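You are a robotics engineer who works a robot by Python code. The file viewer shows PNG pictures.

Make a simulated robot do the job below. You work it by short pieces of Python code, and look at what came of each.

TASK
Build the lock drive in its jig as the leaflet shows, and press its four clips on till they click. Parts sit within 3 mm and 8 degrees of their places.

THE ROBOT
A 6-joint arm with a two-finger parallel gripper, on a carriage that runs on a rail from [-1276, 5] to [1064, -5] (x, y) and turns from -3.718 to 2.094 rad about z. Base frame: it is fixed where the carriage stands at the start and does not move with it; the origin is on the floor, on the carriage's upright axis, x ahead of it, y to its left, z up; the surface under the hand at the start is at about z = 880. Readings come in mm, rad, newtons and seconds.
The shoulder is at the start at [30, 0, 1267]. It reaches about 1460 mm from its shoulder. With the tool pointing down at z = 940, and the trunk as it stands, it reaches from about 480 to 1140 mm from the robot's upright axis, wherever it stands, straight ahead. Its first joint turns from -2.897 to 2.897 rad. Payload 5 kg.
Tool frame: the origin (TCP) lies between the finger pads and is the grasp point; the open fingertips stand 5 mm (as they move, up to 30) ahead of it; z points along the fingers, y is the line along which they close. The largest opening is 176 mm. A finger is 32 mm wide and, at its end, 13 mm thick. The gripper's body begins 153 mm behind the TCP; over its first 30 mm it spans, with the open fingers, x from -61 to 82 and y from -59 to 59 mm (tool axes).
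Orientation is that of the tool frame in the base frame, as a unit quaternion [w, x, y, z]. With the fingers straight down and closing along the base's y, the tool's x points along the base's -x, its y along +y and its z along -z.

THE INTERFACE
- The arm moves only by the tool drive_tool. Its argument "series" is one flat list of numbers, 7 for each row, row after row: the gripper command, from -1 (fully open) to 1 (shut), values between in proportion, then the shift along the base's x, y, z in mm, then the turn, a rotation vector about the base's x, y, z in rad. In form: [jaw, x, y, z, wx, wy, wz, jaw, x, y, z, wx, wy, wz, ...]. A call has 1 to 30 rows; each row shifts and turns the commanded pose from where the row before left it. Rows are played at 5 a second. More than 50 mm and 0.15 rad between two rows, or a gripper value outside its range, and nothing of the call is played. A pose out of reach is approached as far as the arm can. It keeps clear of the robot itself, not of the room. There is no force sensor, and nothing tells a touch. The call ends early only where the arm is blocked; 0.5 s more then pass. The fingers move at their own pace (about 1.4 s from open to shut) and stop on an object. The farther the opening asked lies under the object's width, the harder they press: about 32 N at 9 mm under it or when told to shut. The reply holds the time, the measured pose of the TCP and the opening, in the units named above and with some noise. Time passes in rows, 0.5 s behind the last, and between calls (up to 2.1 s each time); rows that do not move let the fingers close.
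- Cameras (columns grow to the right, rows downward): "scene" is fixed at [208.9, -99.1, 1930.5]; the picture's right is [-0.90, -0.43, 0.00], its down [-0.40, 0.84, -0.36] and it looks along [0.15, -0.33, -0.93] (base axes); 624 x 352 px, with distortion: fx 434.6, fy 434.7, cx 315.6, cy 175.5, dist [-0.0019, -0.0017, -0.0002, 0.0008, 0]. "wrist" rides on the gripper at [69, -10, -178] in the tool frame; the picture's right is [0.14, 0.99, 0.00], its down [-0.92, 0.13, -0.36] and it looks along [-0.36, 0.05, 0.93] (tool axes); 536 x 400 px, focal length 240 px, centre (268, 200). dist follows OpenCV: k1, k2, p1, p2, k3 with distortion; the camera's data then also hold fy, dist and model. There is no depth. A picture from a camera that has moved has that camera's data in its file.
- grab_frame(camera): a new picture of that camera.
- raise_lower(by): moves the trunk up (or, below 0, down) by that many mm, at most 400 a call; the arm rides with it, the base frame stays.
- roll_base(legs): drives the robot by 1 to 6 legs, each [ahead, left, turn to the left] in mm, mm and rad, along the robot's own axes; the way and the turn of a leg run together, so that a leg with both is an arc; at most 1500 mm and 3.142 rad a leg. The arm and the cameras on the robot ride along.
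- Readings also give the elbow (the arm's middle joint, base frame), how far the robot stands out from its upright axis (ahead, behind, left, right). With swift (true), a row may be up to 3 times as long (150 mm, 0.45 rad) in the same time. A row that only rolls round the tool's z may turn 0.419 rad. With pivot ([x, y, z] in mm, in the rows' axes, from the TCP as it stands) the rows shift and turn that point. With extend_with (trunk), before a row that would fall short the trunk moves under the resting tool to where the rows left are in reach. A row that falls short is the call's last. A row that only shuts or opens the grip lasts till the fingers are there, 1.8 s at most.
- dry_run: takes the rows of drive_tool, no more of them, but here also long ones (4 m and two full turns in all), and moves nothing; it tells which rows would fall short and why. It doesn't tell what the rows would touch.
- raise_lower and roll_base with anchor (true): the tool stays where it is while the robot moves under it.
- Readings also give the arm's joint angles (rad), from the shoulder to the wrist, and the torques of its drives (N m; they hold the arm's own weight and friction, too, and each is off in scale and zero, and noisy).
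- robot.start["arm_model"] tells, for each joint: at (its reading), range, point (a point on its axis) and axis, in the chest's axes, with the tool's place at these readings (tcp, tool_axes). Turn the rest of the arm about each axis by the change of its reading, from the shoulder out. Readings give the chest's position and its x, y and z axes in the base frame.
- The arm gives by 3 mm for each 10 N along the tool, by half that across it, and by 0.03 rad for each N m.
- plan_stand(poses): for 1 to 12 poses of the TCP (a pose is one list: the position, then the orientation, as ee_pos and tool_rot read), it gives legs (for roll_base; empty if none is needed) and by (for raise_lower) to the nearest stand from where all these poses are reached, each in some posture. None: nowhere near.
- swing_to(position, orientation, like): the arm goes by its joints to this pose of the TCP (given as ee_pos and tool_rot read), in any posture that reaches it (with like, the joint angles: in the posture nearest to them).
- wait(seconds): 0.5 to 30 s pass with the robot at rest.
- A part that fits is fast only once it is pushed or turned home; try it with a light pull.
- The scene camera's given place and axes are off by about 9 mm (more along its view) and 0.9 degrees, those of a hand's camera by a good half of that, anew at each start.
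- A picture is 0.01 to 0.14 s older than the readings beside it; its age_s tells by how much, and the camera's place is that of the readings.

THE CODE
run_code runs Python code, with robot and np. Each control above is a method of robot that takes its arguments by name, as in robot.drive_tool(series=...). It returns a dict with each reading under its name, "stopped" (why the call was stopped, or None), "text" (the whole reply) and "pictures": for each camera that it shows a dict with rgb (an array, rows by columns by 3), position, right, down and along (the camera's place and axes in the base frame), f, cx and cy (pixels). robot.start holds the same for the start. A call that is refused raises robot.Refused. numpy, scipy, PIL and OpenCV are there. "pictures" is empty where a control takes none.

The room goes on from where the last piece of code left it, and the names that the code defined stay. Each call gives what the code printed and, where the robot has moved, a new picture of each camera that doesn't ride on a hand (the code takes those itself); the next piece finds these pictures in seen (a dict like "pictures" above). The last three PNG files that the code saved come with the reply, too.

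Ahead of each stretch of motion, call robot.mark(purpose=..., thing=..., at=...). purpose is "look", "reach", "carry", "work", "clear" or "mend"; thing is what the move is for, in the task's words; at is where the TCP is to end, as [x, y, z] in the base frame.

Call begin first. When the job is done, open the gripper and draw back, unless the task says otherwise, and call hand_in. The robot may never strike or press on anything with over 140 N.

Request:
begin()

```text
The code runs in /workdir/runs/start0.
time_s: 0.0
ee_pos: [-79.2, -646.0, 1150.2]
tool_rot: [-0.001, 0.0, 1.0, -0.001]
opening: 176.2
joint angles: [1.738, 0.464, 0.0, 2.018, 0.0, 0.658, -1.738]
joint torques: [1.19, -74.25, 2.1, -23.63, 1.06, 0.52, 0.85]
elbow: [-24.9, -325.9, 1826.5]
trunk travel left (down, up): [-234.0, 116.0]
robot x, y, heading: [0.5, 1.4, -0.001]
stands out: [1295.0, 1506.0, 304.0, 766.0]
chest position: [0.1, -0.1, 1266.5]
chest axes: [[1.0, 0.0, 0.0], [0.0, 1.0, 0.0], [0.0, 0.0, 1.0]]
at 0 s; pictures: scene
```

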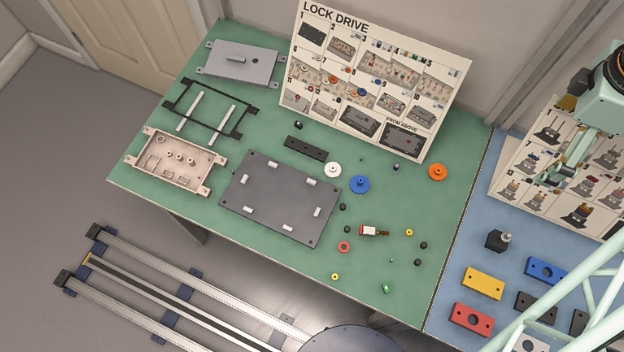

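```python
import numpy as np, cv2
from PIL import Image
print({k:v for k,v in robot.start.items() if k not in('pictures',)})
s=robot.start['pictures']['scene']
print({k:v for k,v in s.items() if k!='rgb'})
Image.fromarray(s['rgb']).resize((1872,1056),Image.LANCZOS).save('scene3.png')
w=robot.grab_frame(camera='wrist')
print(w['text'])
w=w['pictures']['wrist']
print({k:v for k,v in w.items() if k!='rgb'})
Image.fromarray(w['rgb']).resize((1608,1200),Image.LANCZOS).save('w.png')
```

```text
{'stopped': None, 'text': 'time_s: 0.0\nee_pos: [-79.2, -646.0, 1150.2]\ntool_rot: [-0.001, 0.0, 1.0, -0.001]\nopening: 176.2\njoint angles: [1.738, 0.464, 0.0, 2.018, 0.0, 0.658, -1.738]\njoint torques: [1.19, -74.25, 2.1, -23.63, 1.06, 0.52, 0.85]\nelbow: [-24.9, -325.9, 1826.5]\ntrunk travel left (down, up): [-234.0, 116.0]\nrobot x, y, heading: [0.5, 1.4, -0.001]\nstands out: [1295.0, 1506.0, 304.0, 766.0]\nchest position: [0.1, -0.1, 1266.5]\nchest axes: [[1.0, 0.0, 0.0], [0.0, 1.0, 0.0], [0.0, 0.0, 1.0]]', 'time_s': 0.0, 'ee_pos': [-79.2, -646.0, 1150.2], 'tool_rot': [-0.001, 0.0, 1.0, -0.001], 'opening': 176.2, 'joint angles': [1.738, 0.464, 0.0, 2.018, 0.0, 0.658, -1.738], 'joint torques': [1.19, -74.25, 2.1, -23.63, 1.06, 0.52, 0.85], 'elbow': [-24.9, -325.9, 1826.5], 'trunk travel left (down, up)': [-234.0, 116.0], 'robot x, y, heading': [0.5, 1.4, -0.001], 'stands out': [1295.0, 1506.0, 304.0, 766.0], 'chest position': [0.1, -0.1, 1266.5], 'chest axes': [[1.0, 0.0, 0.0], [0.0, 1.0, 0.0], [0.0, 0.0, 1.0]], 'arm_model': {'at': [1.73782, 0.46356, 0.0, 2.01812, 0.0, 0.65869, -1.738], 'range': [[-2.86234, 2.86234], [-1.46608, 2.05949], [0.0, 0.0], [0.03491, 2.56563], [-2.86234, 2.86234], [-2.00713, 2.00713], [-3.00197, 3.00197]], 'point': [[30.0, 0.0, -178.0], [30.0, 0.0, 0.0], [15.5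, -85.9, 174.3], [-25.0, -326.2, 560.9], [-46.3, -452.2, 469.6], [-78.9, -645.6, 216.8], [-78.9, -645.7, 146.8]], 'axis': [[0.0, 0.0, -1.0], [0.9861, -0.1663, 0.0], [0.0, 0.0, 0.0], [0.9861, -0.1663, 0.0], [-0.102, -0.6045, -0.79], [0.9861, -0.1664, 0.0], [-0.0002, -0.0012, -1.0]], 'slides': [False, False, False, False, False, False, False], 'tcp': [-79.0, -646.0, -116.2], 'tool_axes': [[-1.0, -0.0001, 0.0002], [-0.0001, 1.0, -0.0012], [-0.0002, -0.0012, -1.0]]}}
{'position': array([ 208.9,  -99.1, 1930.5]), 'right': array([-0.9048, -0.4259,  0.    ]), 'down': array([-0.3968,  0.843 , -0.3632]), 'along': array([ 0.1547, -0.3286, -0.9317]), 'f': 434.6, 'cx': 315.6, 'cy': 175.5, 'fy': 434.7, 'dist': array([-0.0019, -0.0017, -0.0002,  0.0008,  0.    ]), 'model': 'radial', 'age_s': 0.111}
taken
{'position': array([-147.7, -654.1, 1329.1]), 'right': array([-0.1377,  0.9905, -0.0011]), 'down': array([0.9232, 0.1287, 0.3621]), 'along': array([ 0.3587,  0.0489, -0.9321]), 'f': 240.0, 'cx': 268.0, 'cy': 200.0, 'age_s': 0.132}
at 0 s; pictures: scene3.png, w.png
```

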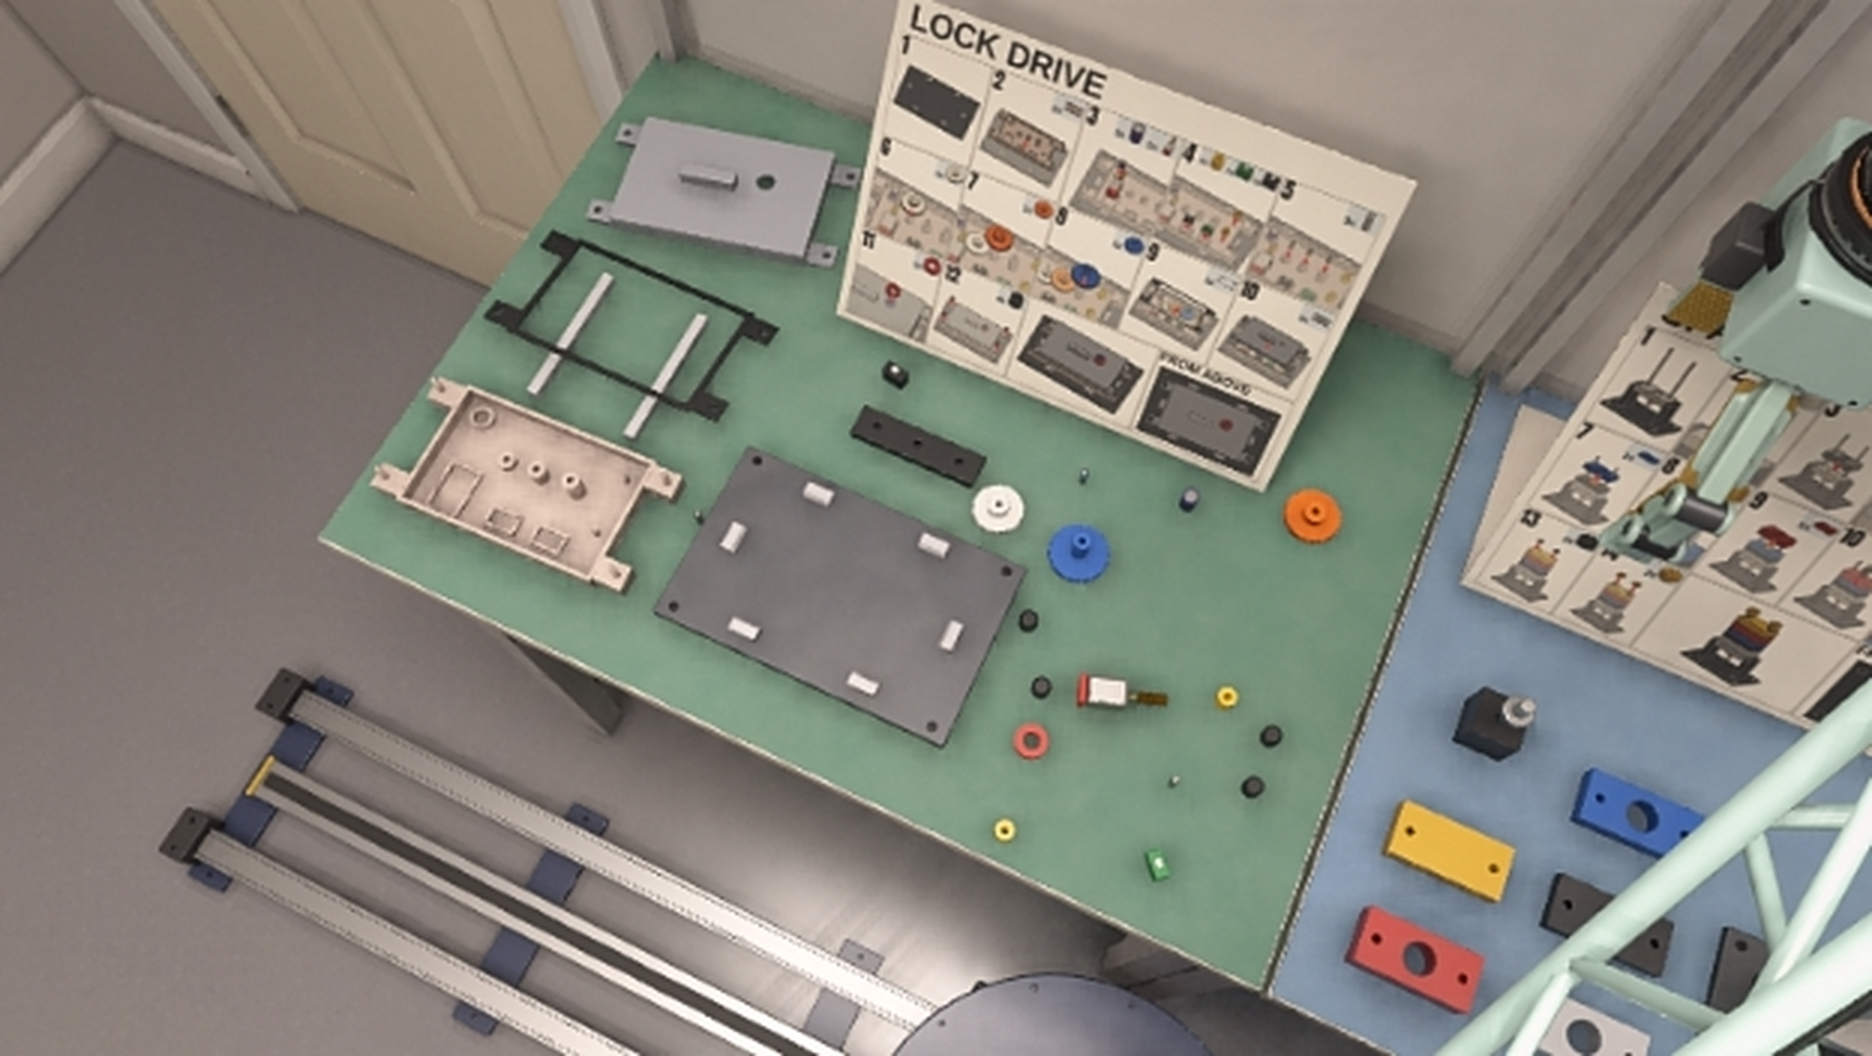

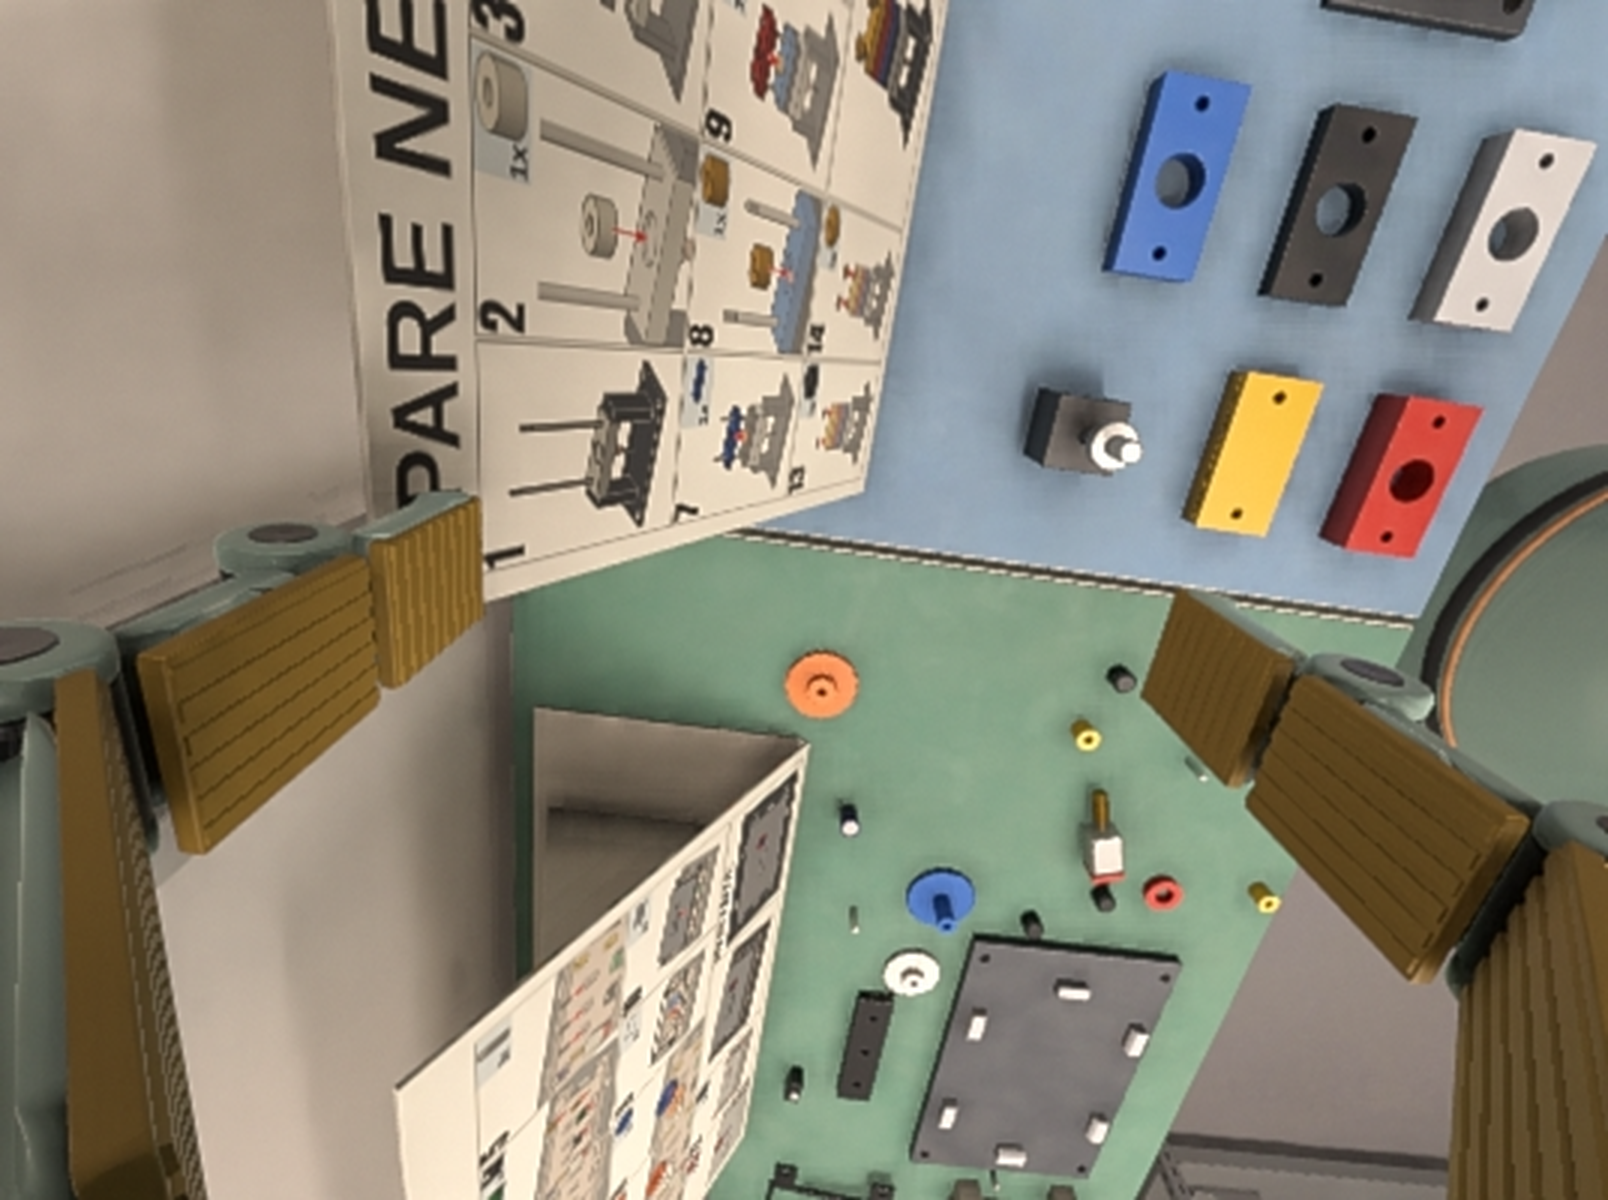

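```python
def grab(cam,n=1):
    fs=[robot.grab_frame(camera=cam)['pictures'][cam] for i in range(n)]
    p=dict(fs[-1]); p['rgb']=np.mean([f['rgb'].astype(float) for f in fs],0)
    for k in('position','right','down','along'): p[k]=np.mean([np.array(f[k],float) for f in fs],0)
    return p
def show(p,name,box=None,s=3,rot=0):
    im=p['rgb'] if isinstance(p,dict) else p
    im=np.clip(im,0,255).astype(np.uint8)
    if box: im=im[box[1]:box[3],box[0]:box[2]]
    I=Image.fromarray(im); I=I.resize((int(I.width*s),int(I.height*s)),Image.BICUBIC)
    if rot: I=I.rotate(rot,expand=True)
    I.save(name)
def ray(p,u,v):
    d=np.array(p['along'])+np.array(p['right'])*(u-p['cx'])/p['f']+np.array(p['down'])*(v-p['cy'])/p['f']
    return d
def hit(p,u,v,z):
    d=ray(p,u,v); o=np.array(p['position']); return o+d*(z-o[2])/d[2]
def proj(p,X):
    X=np.asarray(X,float)-np.array(p['position']); z=X@np.array(p['along'])
    return np.stack([p['cx']+p['f']*(X@np.array(p['right']))/z,p['cy']+p['f']*(X@np.array(p['down']))/z],-1)
S0=grab('scene',12)
show(S0,'a.png',(270,0,480,170),8)
show(S0,'b.png',(100,30,300,210),8)
show(S0,'c.png',(270,110,470,310),7)
for n,(u,v) in dict(jig=(280,198),base=(176,162),cover=(240,62),gasket=(210,108),orange=(437,172),green=(385,288),corner=(107,180),c2=(423,331),c3=(494,127),c4=(219,18),l1=(279,104),l2=(421,163)).items(): print(n,hit(S0,u,v,880).round())
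```

```text
jig [ 439. -375.  880.]
base [ 731. -348.  880.]
cover [ 731. -695.  880.]
gasket [ 732. -526.  880.]
orange [ 102. -613.  880.]
green [ 114. -282.  880.]
corner [ 866. -229.  880.]
c2 [   0. -230.  880.]
c3 [   6. -803.  880.]
c4 [ 865. -807.  880.]
l1 [ 566. -619.  880.]
l2 [ 148. -619.  880.]
at 0 s; pictures: a.png, b.png, c.png
```

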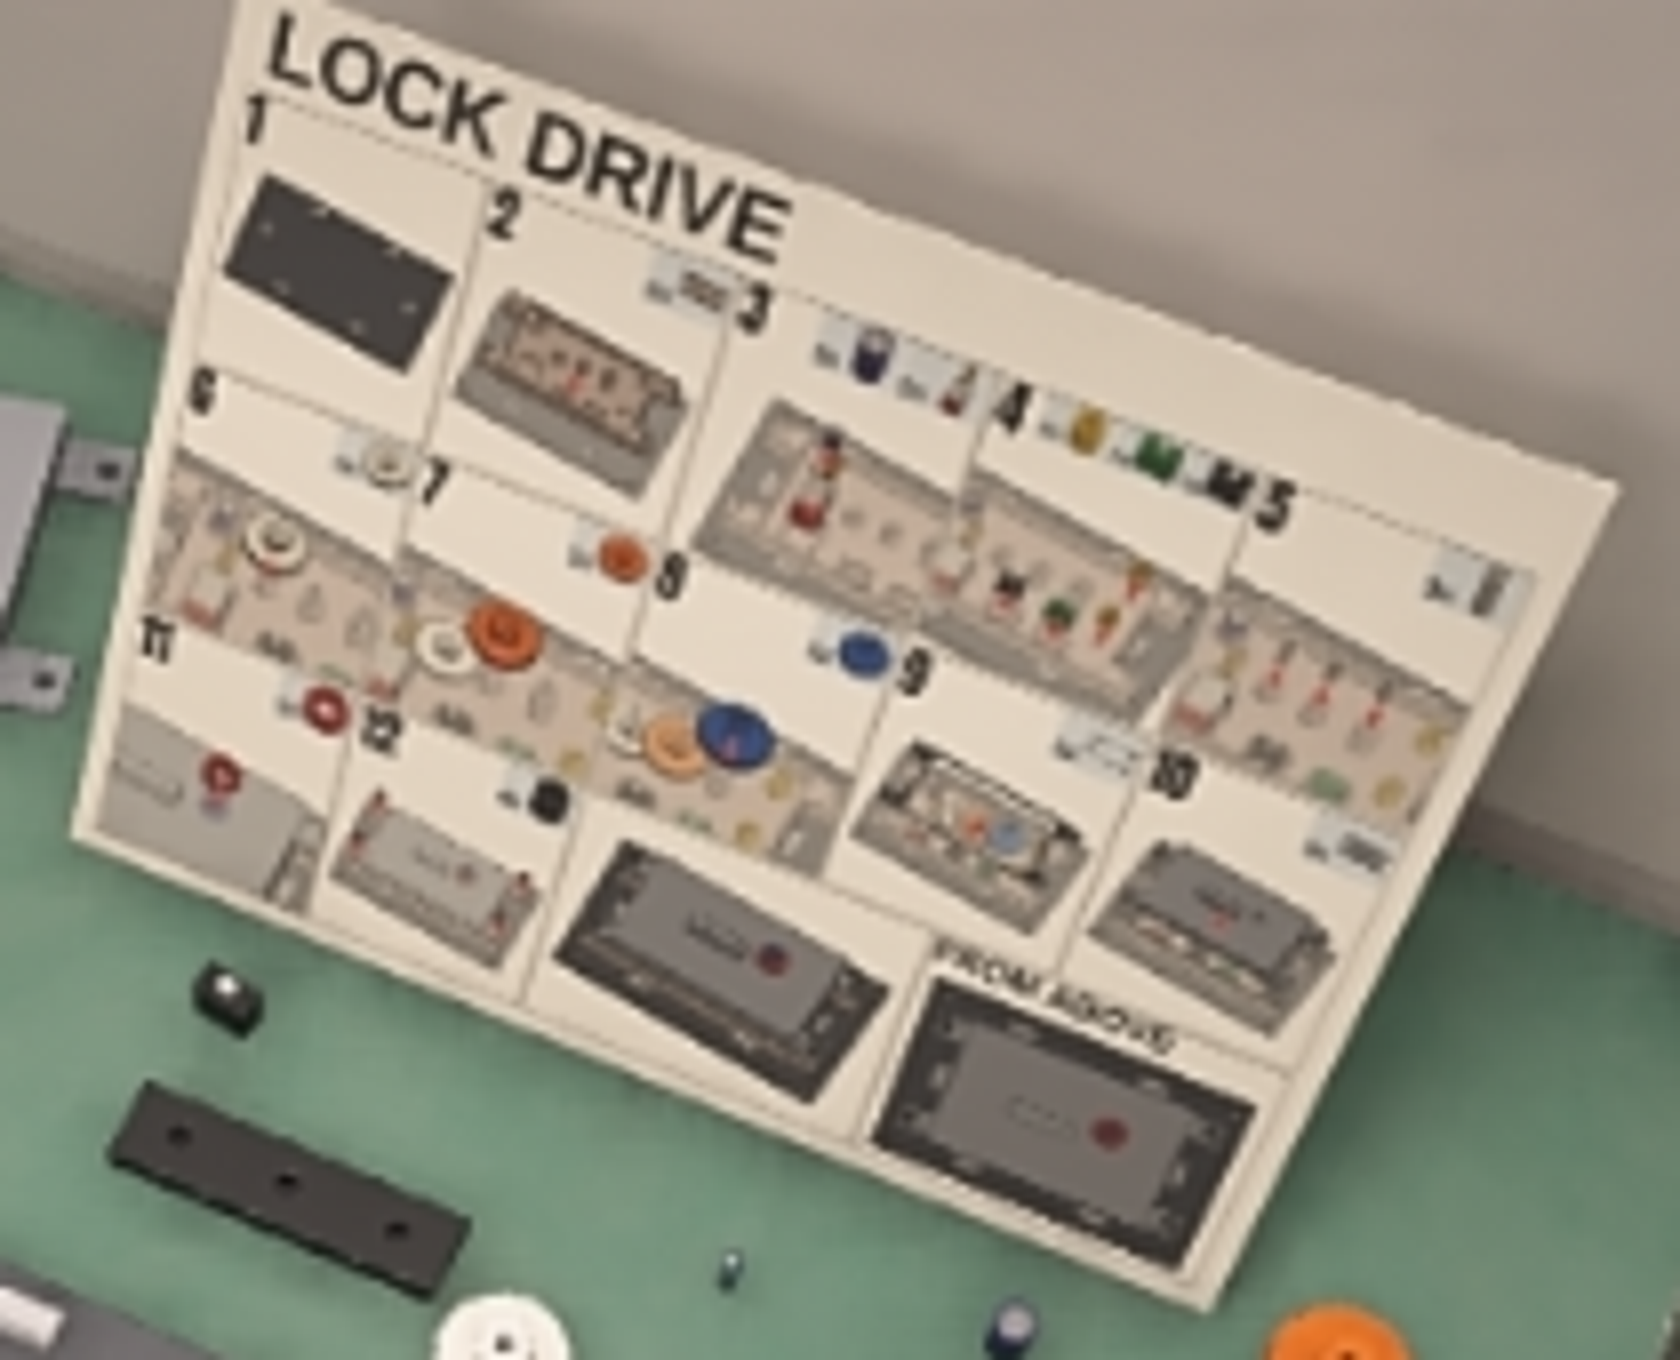

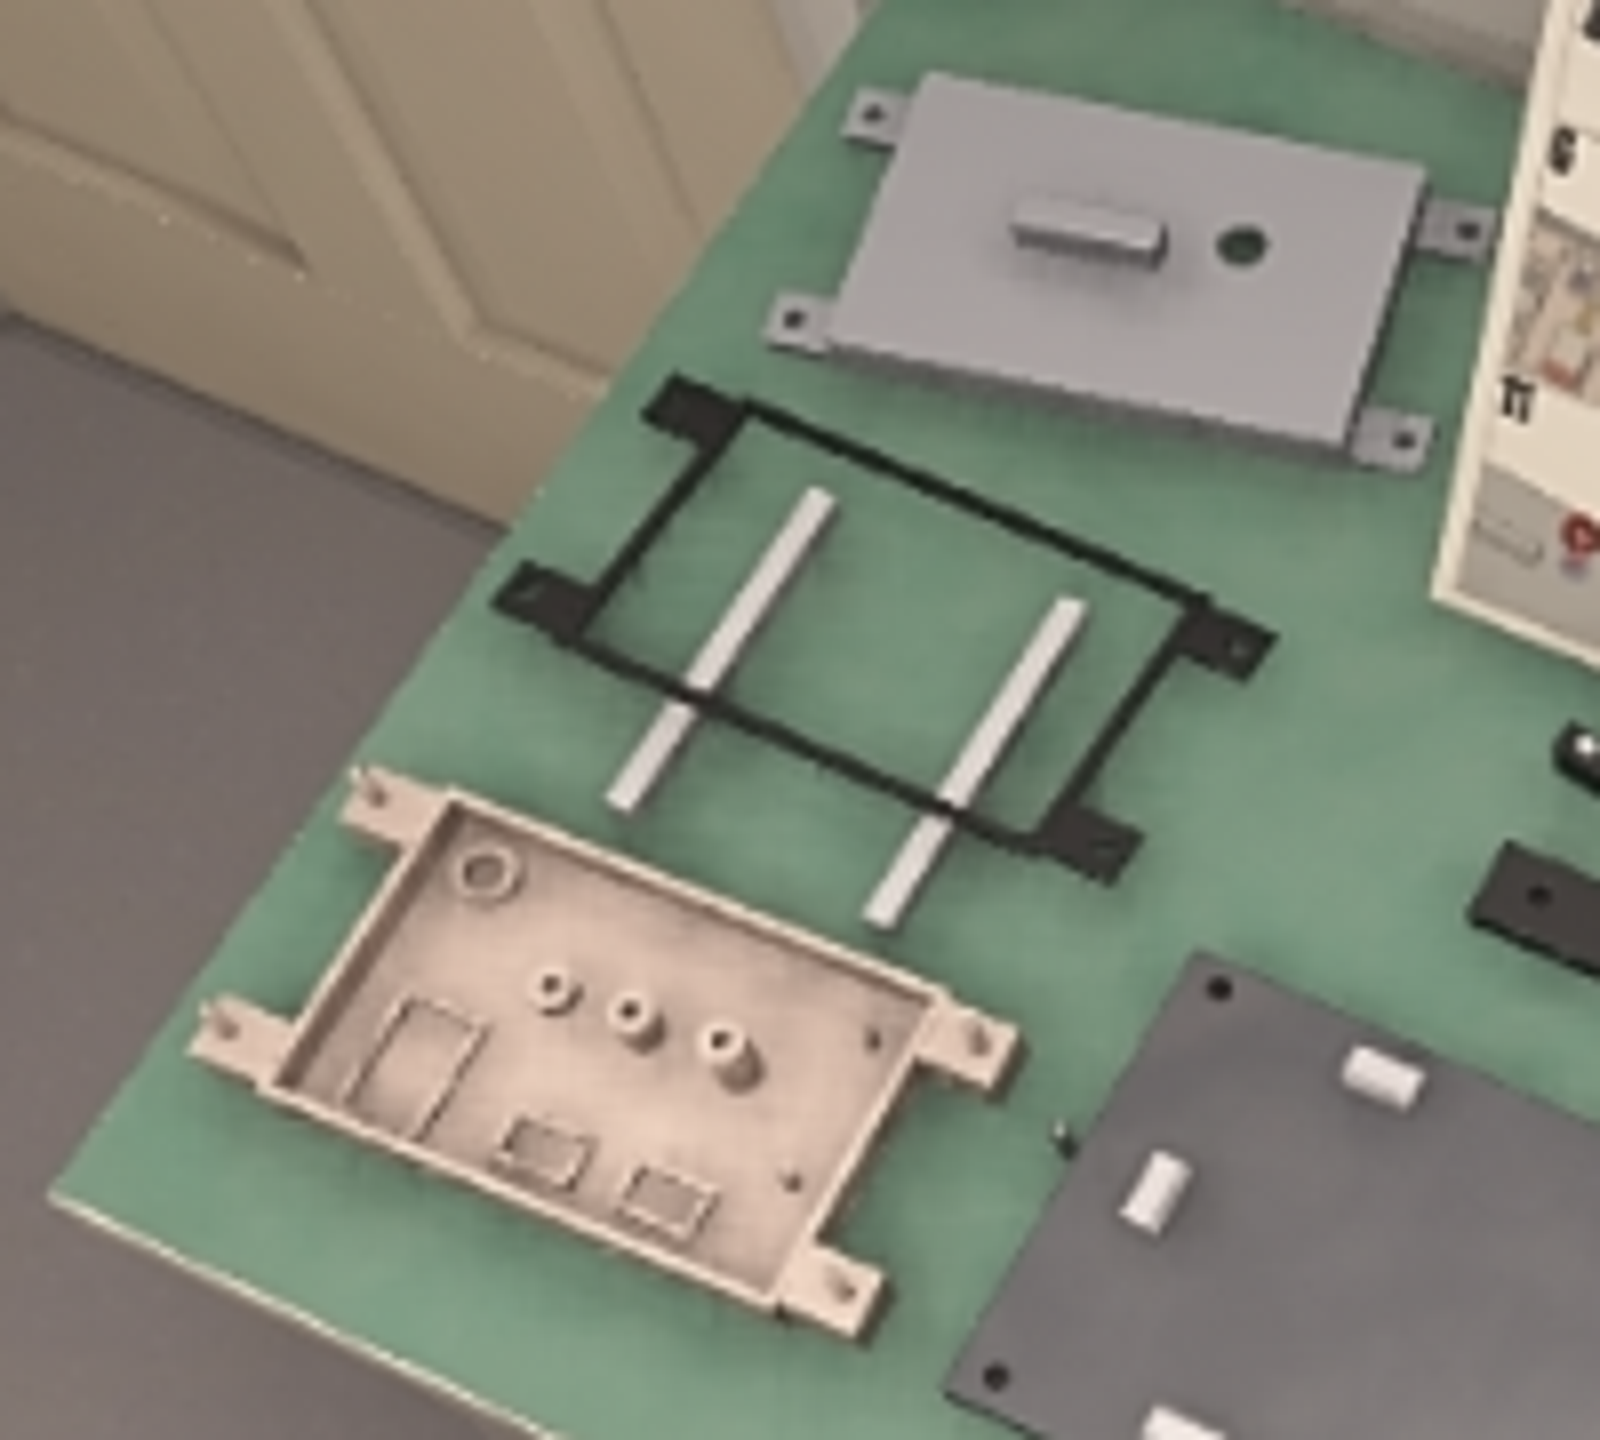

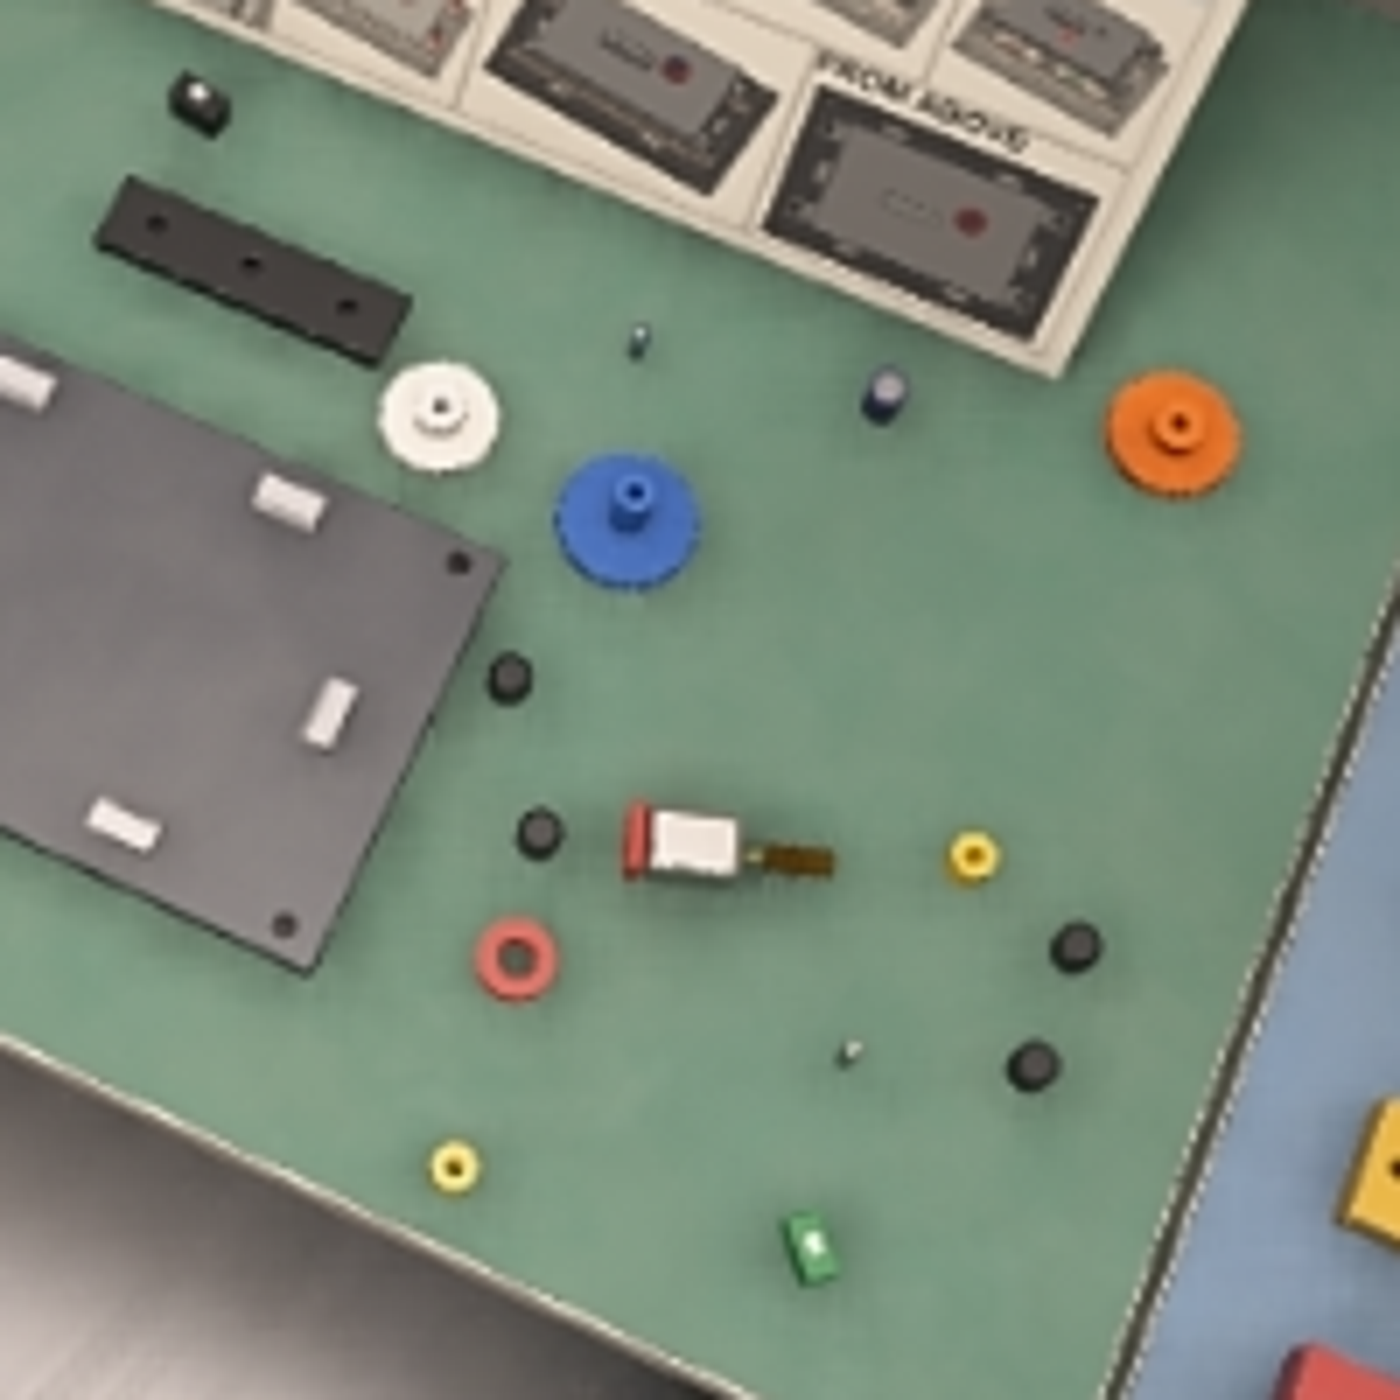

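```python
from PIL import ImageDraw
from scipy.spatial.transform import Rotation as Rot
fs=[robot.grab_frame(camera='wrist') for i in range(10)]
print(fs[0].keys())
for f in fs: 
    p=f['pictures']['wrist']; print(p['position'],p['along'],p['right'],p['age_s'])
print(np.std([f['pictures']['wrist']['rgb'].astype(float) for f in fs],0).mean())
W0=grab('wrist',10)
def tri(obs):
    A=np.zeros((3,3));b=np.zeros(3)
    for p,u,v in obs:
        d=ray(p,u,v);d/=np.linalg.norm(d);M=np.eye(3)-np.outer(d,d);A+=M;b+=M@p['position']
    X=np.linalg.solve(A,b)
    return X,[np.round(proj(p,X)-[u,v],1) for p,u,v in obs]
for n,(a,b) in dict(lt=((472.25,60.6),(397,1090)),lb=((421.5,164),(808,743)),orange=((438.5,170.4),(821,692)),ring=((343.8,247),(1163,892)),jc=((342.5,190),(975,935)),jc2=((314.6,249),(1181,960)),tc=((423,331),(1415,625))).items():
    print(n,tri([(S0,*a),(W0,b[0]/3,b[1]/3)]))
qd=[0,0,1,0]
for poses in ([[114,-282,910],[439,-375,920],[731,-348,920],[731,-695,930]],[[114,-282,910],[255,-255,910],[439,-375,920],[102,-613,910]],[[114,-282,910],[114,-282,1000],[731,-348,920]]):
    print(robot.plan_stand(poses=[p+qd for p in poses])['text'])
```

```text
dict_keys(['stopped', 'text', 'taken', 'pictures'])
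[-147.7 -654.1 1329.1] [ 0.3587  0.0489 -0.9321] [-0.1377  0.9905 -0.0011] 0.132
[-147.7 -654.1 1329.1] [ 0.3587  0.0489 -0.9321] [-0.1377  0.9905 -0.0011] 0.132
[-147.7 -654.1 1329.1] [ 0.3587  0.0489 -0.9321] [-0.1377  0.9905 -0.0011] 0.132
[-147.7 -654.1 1329.1] [ 0.3587  0.0489 -0.9321] [-0.1377  0.9905 -0.0011] 0.132
[-147.7 -654.1 1329.1] [ 0.3587  0.0489 -0.9321] [-0.1377  0.9905 -0.0011] 0.132
[-147.7 -654.1 1329.1] [ 0.3587  0.0489 -0.9321] [-0.1377  0.9905 -0.0011] 0.132
[-147.7 -654.1 1329.1] [ 0.3587  0.0489 -0.9321] [-0.1377  0.9905 -0.0011] 0.132
[-147.7 -654.1 1329.1] [ 0.3587  0.0489 -0.9321] [-0.1377  0.9905 -0.0011] 0.132
[-147.7 -654.1 1329.1] [ 0.3587  0.0489 -0.9321] [-0.1377  0.9905 -0.0011] 0.132
[-147.7 -654.1 1329.1] [ 0.3587  0.0489 -0.9321] [-0.1377  0.9905 -0.0011] 0.132
2.4171840748669515
lt (array([ 145.98142288, -769.48886829, 1138.80591308]), [array([ 0.3, -0.9]), array([ 1.8, -1. ])])
lb (array([ 142.56085025, -615.36466724,  874.43842591]), [array([0.5, 1.9]), array([-1.8,  1.4])])
orange (array([  96.10891907, -613.21203031,  881.6492803 ]), [array([0.7, 2.1]), array([-2.2,  1.7])])
ring (array([ 234.801181  , -322.69566993,  885.70623338]), [array([1.5, 3.2]), array([-2.7,  2.3])])
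jc (array([ 299.60052488, -456.74234176,  882.81119532]), [array([0.7, 2.4]), array([-2. ,  1.7])])
jc2 (array([ 297.22689831, -287.95951574,  889.15316583]), [array([1.2, 2.9]), array([-2.4,  2. ])])
tc (array([  -7.36150912, -226.00857152,  883.39797734]), [array([2.9, 3.1]), array([-3.9,  3.1])])
legs: [[904.1, -3.9, 0.0]]
by: -200.0
legs: [[-230.1, 1.0, 0.0]]
by: 100.0
legs: [[379.2, -1.6, 0.0]]
by: -200.0
at 0 s; pictures: scene
```

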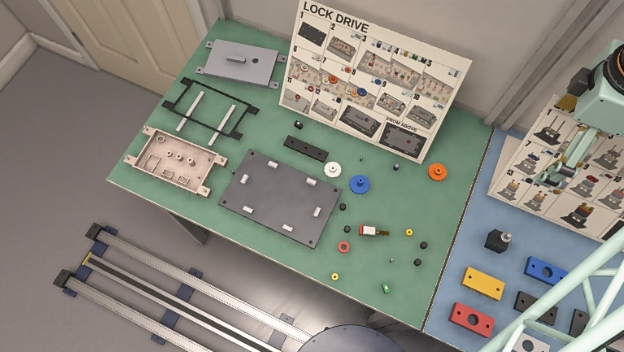

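```python
p0=np.array([-79.2,-646,1150.2])
def dry(pts,yaw=0):
    rows=[];c=p0.copy()
    for i,p in enumerate(pts):
        rows+= [0]+list(np.array(p,float)-c)+[0,0,yaw if i==0 else 0]; c=np.array(p,float)
    r=robot.dry_run(series=[float(x) for x in rows]); print(pts,yaw,'->',r['text'])
dry([[114,-500,1000],[114,-282,1000],[114,-282,910]])
dry([[300,-500,1000],[300,-282,1000],[300,-282,910]])
dry([[400,-500,1000],[350,-282,1000],[350,-282,910]])
dry([[400,-500,1000],[400,-282,1100],[400,-282,910]])
dry([[400,-500,1000],[731,-695,1000],[731,-695,910]])
dry([[400,-500,1000],[881,-695,1000],[881,-695,910]])
dry([[400,-500,1000],[981,-348,1000],[1081,-348,910]])
for yaw in (-1.57,1.57,3.1,-3.1):
    dry([[400,-500,1000],[439,-375,920]],yaw)
```

```text
[[114, -500, 1000], [114, -282, 1000], [114, -282, 910]] 0 -> would fall short: row 2, 3 (row 2: joint 3 at its end (1 is at the shoulder); short by 144.0 mm and 0.017 rad; no clear posture reaches the last pose from here; it does with the tool turned by [0.367, 0.367, 0.0] rad about the base axes; with extend_with the robot looks for a place from which the rows are in reach)
[[300, -500, 1000], [300, -282, 1000], [300, -282, 910]] 0 -> would fall short: row 2, 3 (row 2: joint 3 at its end (1 is at the shoulder); short by 59.0 mm and 0.0 rad; no clear posture reaches the last pose from here; it does with the tool turned by [0.0, 0.262, 0.0] rad about the base axes; with extend_with the robot looks for a place from which the rows are in reach)
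[[400, -500, 1000], [350, -282, 1000], [350, -282, 910]] 0 -> would fall short: row 2, 3 (row 2: joint 3 at its end (1 is at the shoulder); short by 10.0 mm and 0.0 rad; the last pose is in reach with the trunk moved by 100.0 mm; with extend_with the robot looks for a place from which the rows are in reach)
[[400, -500, 1000], [400, -282, 1100], [400, -282, 910]] 0 -> every row is in reach
[[400, -500, 1000], [731, -695, 1000], [731, -695, 910]] 0 -> every row is in reach
[[400, -500, 1000], [881, -695, 1000], [881, -695, 910]] 0 -> every row is in reach
[[400, -500, 1000], [981, -348, 1000], [1081, -348, 910]] 0 -> every row is in reach
[[400, -500, 1000], [439, -375, 920]] -1.57 -> every row is in reach
[[400, -500, 1000], [439, -375, 920]] 1.57 -> every row is in reach
[[400, -500, 1000], [439, -375, 920]] 3.1 -> would fall short: row 1, 2 (row 1: joint 6 at its end (1 is at the shoulder); short by 205.0 mm and 1.257 rad; another posture of the arm reaches the last pose; with extend_with the robot looks for a place from which the rows are in reach)
[[400, -500, 1000], [439, -375, 920]] -3.1 -> every row is in reach
at 0 s; pictures: scene
```

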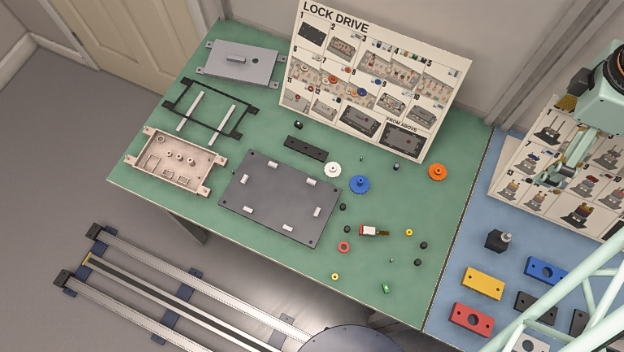

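```python
import pickle
R0=np.array([[-1,0,0],[0,1,0],[0,0,-1.]])
def Rz(a): return Rot.from_rotvec([0,0,a]).as_matrix()
def q2R(q): return Rot.from_quat([q[1],q[2],q[3],q[0]]).as_matrix()
class St: pass
st=St(); st.p=np.array([-79.0,-646.0,1150.2]); st.yaw=0.0; st.tilt=np.zeros(3); st.jaw=-1.0; st.last=robot.start
def Rcmd(yaw,tilt): return Rot.from_rotvec(tilt).as_matrix()@Rz(yaw)@R0
def jawfor(op): return float(np.clip(1-2*op/176.0,-1,1))
def report(r):
    st.last=r
    R=q2R(r['tool_rot']); e=Rot.from_matrix(R@Rcmd(st.yaw,st.tilt).T).as_rotvec()
    print('t',r['time_s'],'pos',r['ee_pos'],'err',np.round(np.array(r['ee_pos'])-st.p,1),'rot err',np.round(e,4),'open',r['opening'],'stopped',r['stopped'])
def mkrows(way,v=220.,w=0.65,blend=0.35,ease=True):
    # way: list of (pos,yaw,opening or None[,tilt]); smooth path through them
    P=[np.r_[st.p,st.yaw,st.tilt,st.jaw]]
    for q in way:
        P.append(np.r_[q[0],P[-1][3] if q[1] is None else q[1],(q[3] if len(q)>3 else P[-1][4:7]),P[-1][7] if q[2] is None else jawfor(q[2])])
    P=np.array(P); D=np.diff(P,axis=0)
    T=np.maximum(np.linalg.norm(D[:,:3],axis=1)/v,np.linalg.norm(D[:,3:7],axis=1)/w); T=np.maximum(T,1e-3)
    t=np.r_[0,np.cumsum(T)]; dt=0.01
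    k=max(1,int(blend/dt)); tt=np.arange(-k*dt,t[-1]+(k+1)*dt,dt)
    F=np.stack([np.interp(tt,t,P[:,i]) for i in range(8)],1)
    F=np.stack([np.convolve(F[:,i],np.ones(k)/k,'valid') for i in range(8)],1)
    n=max(1,int(np.ceil((len(F)-1)*dt/0.2-0.05)))
    s=np.linspace(0,len(F)-1,n+1); G=np.stack([np.interp(s,np.arange(len(F)),F[:,i]) for i in range(8)],1); G[0]=P[0]; G[-1]=P[-1]
    rows=[]
    for a,b in zip(G[:-1],G[1:]):
        dr=Rot.from_matrix(Rcmd(b[3],b[4:7])@Rcmd(a[3],a[4:7]).T).as_rotvec()
        rows.append([float(np.clip(b[7],-1,1)),*(b[:3]-a[:3]),*dr])
    return rows,G
def play(rows,G):
    i=0
    while i<len(rows):
        ch=rows[i:i+30]; i+=len(ch)
        r=robot.drive_tool(series=[float(x) for row in ch for x in row])
        g=G[i]; st.p=g[:3].copy(); st.yaw=float(g[3]); st.tilt=g[4:7].copy(); st.jaw=float(g[7])
        report(r)
        if r['stopped']: print(r['text']); break
    return r
def go(way,**k):
    rows,G=mkrows(way,**k); return play(rows,G)
V={}
def view(name,n=10):
    p=grab('wrist',n); r=st.last
    p['tp']=np.array(r['ee_pos'],float); p['tR']=q2R(r['tool_rot']); p['open']=r['opening']; p['cmd']=(st.p.copy(),st.yaw,st.tilt.copy()); p['q']=r['joint angles']; p['base']=r['robot x, y, heading']
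    V[name]=p
    print('cam in tool',np.round(p['tR'].T@(p['position']-p['tp']),2),np.round(p['tR'].T@p['along'],4),np.round(p['tR'].T@p['right'],4))
    return p
view('start')
robot.mark(purpose='look',thing='leaflet',at=[255,-635,1052])
r=go([((60,-630,1130),-0.9,None),((255,-635,1052),-np.pi/2,None)])
print(r['text']); print(r['pictures'].keys())
p=view('L1',16); show(p,'a.png',None,3.4,180)
```

```text
cam in tool [  68.86   -8.46 -178.75] [-0.3606  0.0508  0.9313] [ 1.377e-01  9.905e-01 -6.000e-04]
t 3.3 pos [254.2, -634.5, 1052.2] err [-0.8  0.5  0.2] rot err [ 0.0028  0.0113 -0.0014] open 176.2 stopped None
time_s: 3.3
ee_pos: [254.2, -634.5, 1052.2]
tool_rot: [-0.005, 0.708, 0.707, -0.003]
opening: 176.2
joint angles: [1.227, 0.607, 0.0, 2.026, -0.017, 0.513, 0.361]
joint torques: [-0.17, -82.26, 0.92, -19.67, 0.6, 0.78, 1.33]
elbow: [169.0, -383.4, 1775.3]
joints allow a turn about the tool's z of: [2.618, -3.316]
trunk travel left (down, up): [-234.0, 116.0]
robot x, y, heading: [0.5, 1.4, -0.001]
stands out: [1295.0, 1506.0, 303.0, 705.0]
chest position: [-0.1, -0.3, 1266.5]
chest axes: [[1.0, -0.0001, 0.0001], [0.0001, 1.0, 0.0001], [-0.0001, -0.0001, 1.0]]
dict_keys([])
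cam in tool [  67.29   -8.81 -178.22] [-0.3583  0.0515  0.9322] [ 1.409e-01  9.900e-01 -5.000e-04]
at 3 s; pictures: scene, a.png
```

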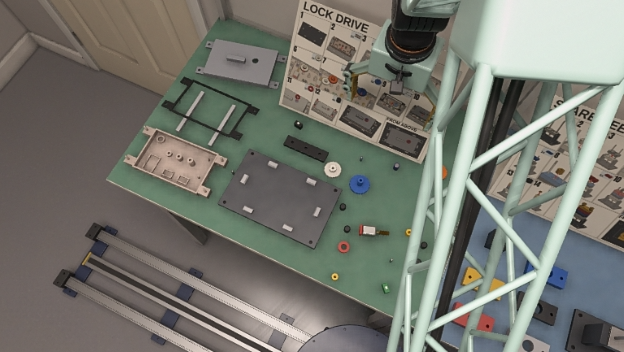

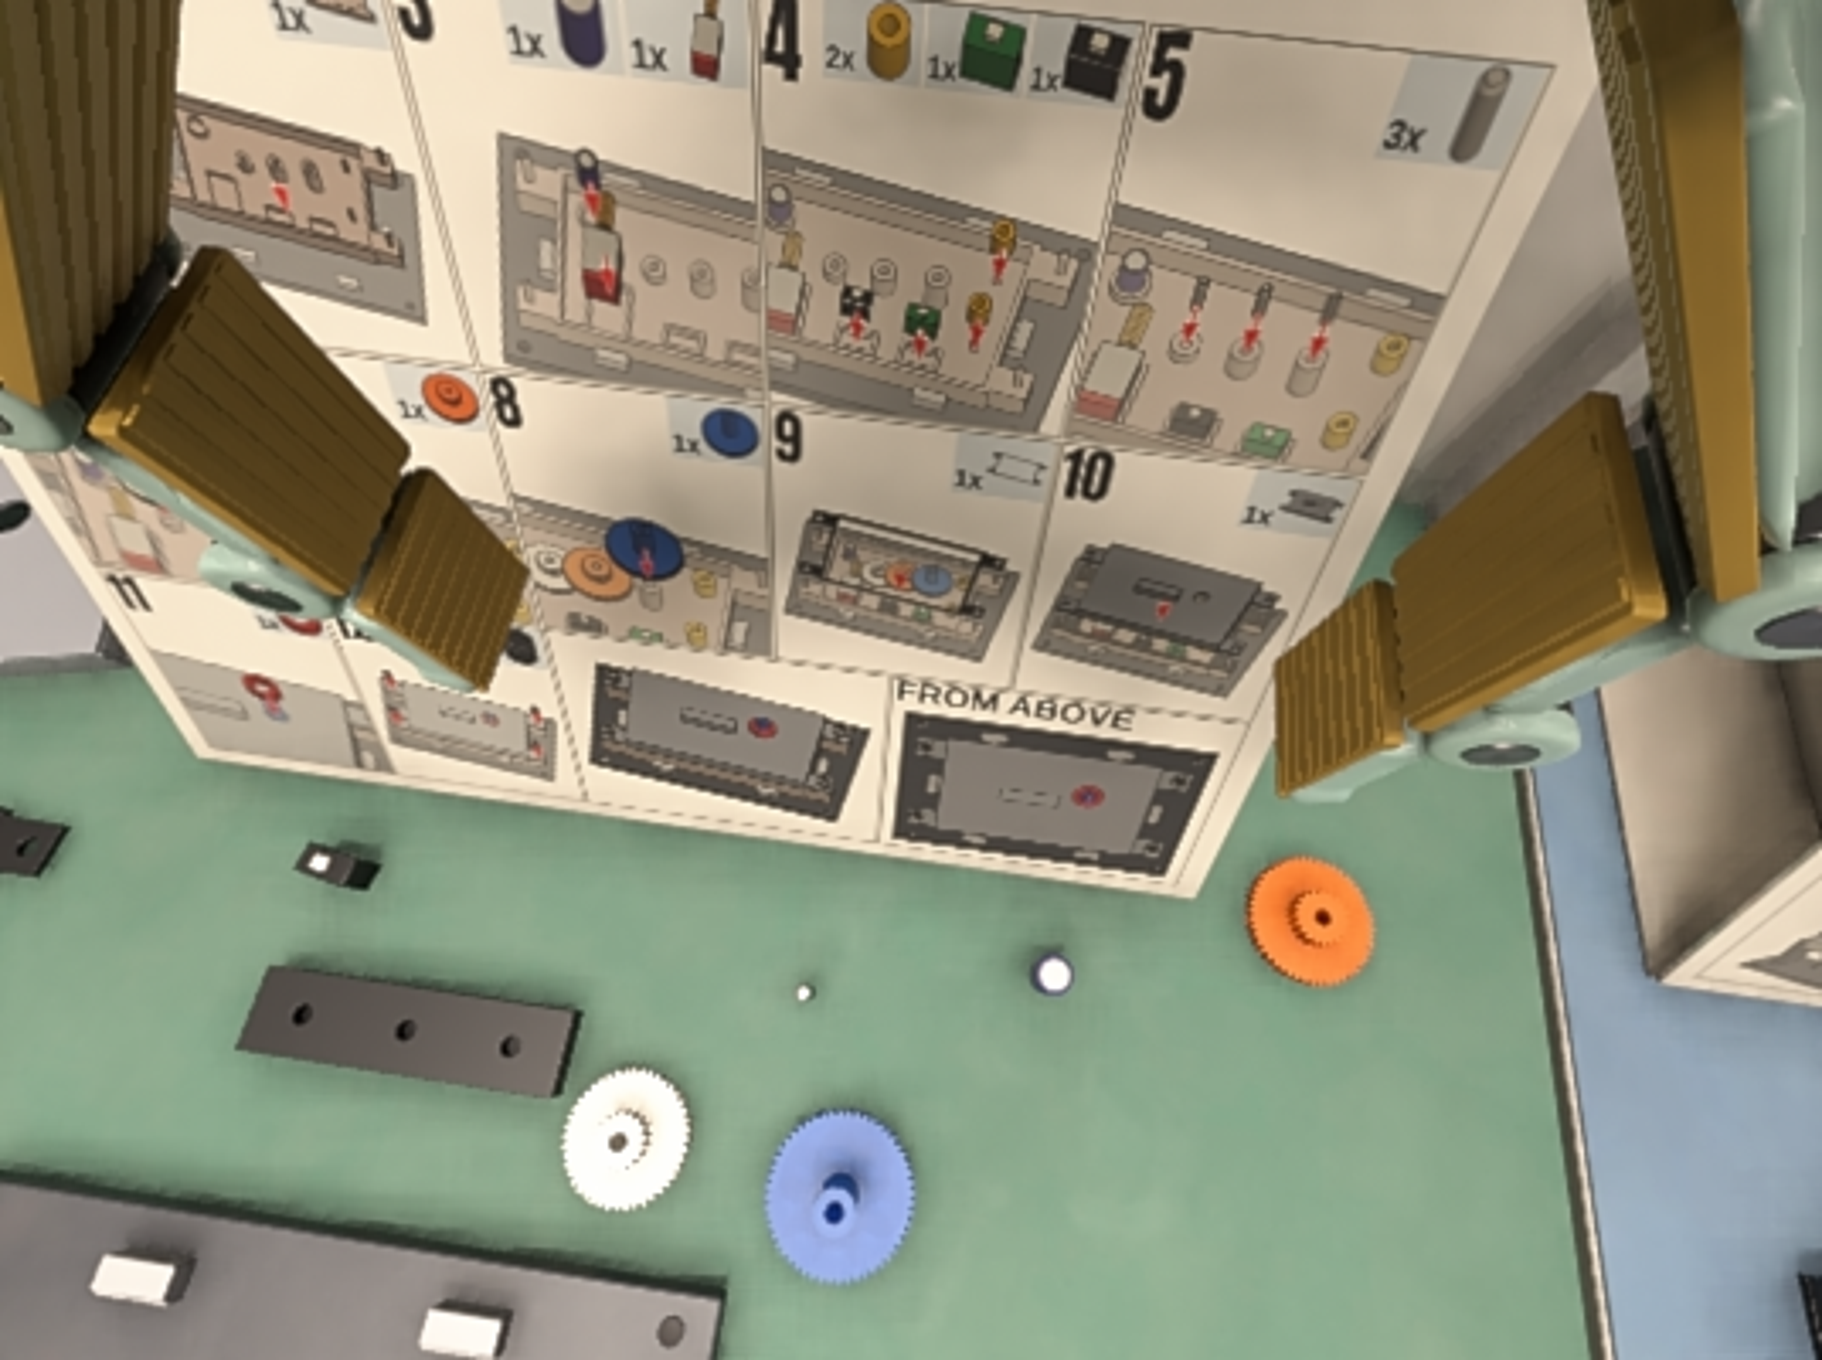

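```python
def rect(p,O,ex,ey,w,h,s):
    a,b=np.meshgrid((np.arange(int(w*s))+.5)/s,(np.arange(int(h*s))+.5)/s)
    X=np.array(O,float)+a[...,None]*np.array(ex,float)+b[...,None]*np.array(ey,float)
    uv=proj(p,X).astype(np.float32)-0.5
    return cv2.remap(p['rgb'].astype(np.float32),uv[...,0],uv[...,1],cv2.INTER_CUBIC)
def sharp(im,sig,a=1.0): return im+a*(im-cv2.GaussianBlur(im,(0,0),sig))
LE=np.array([0,153,-259.]);LE/=np.linalg.norm(LE); LT=np.array([566,-770,1139.])
V['L1']=view('L1',40)
def leaf(p,x0,y0,w,h,s,name):
    show(sharp(rect(p,LT+np.array([-x0,0,0])+LE*y0,[-1,0,0],LE,w,h,s),s*1.0,1.0),name,None,1)
leaf(V['L1'],160,25,265,110,7,'a.png')
leaf(V['L1'],160,120,265,185,7,'b.png')
```

```text
cam in tool [  67.29   -8.81 -178.22] [-0.3583  0.0515  0.9322] [ 1.409e-01  9.900e-01 -5.000e-04]
at 3 s; pictures: a.png, b.png
```

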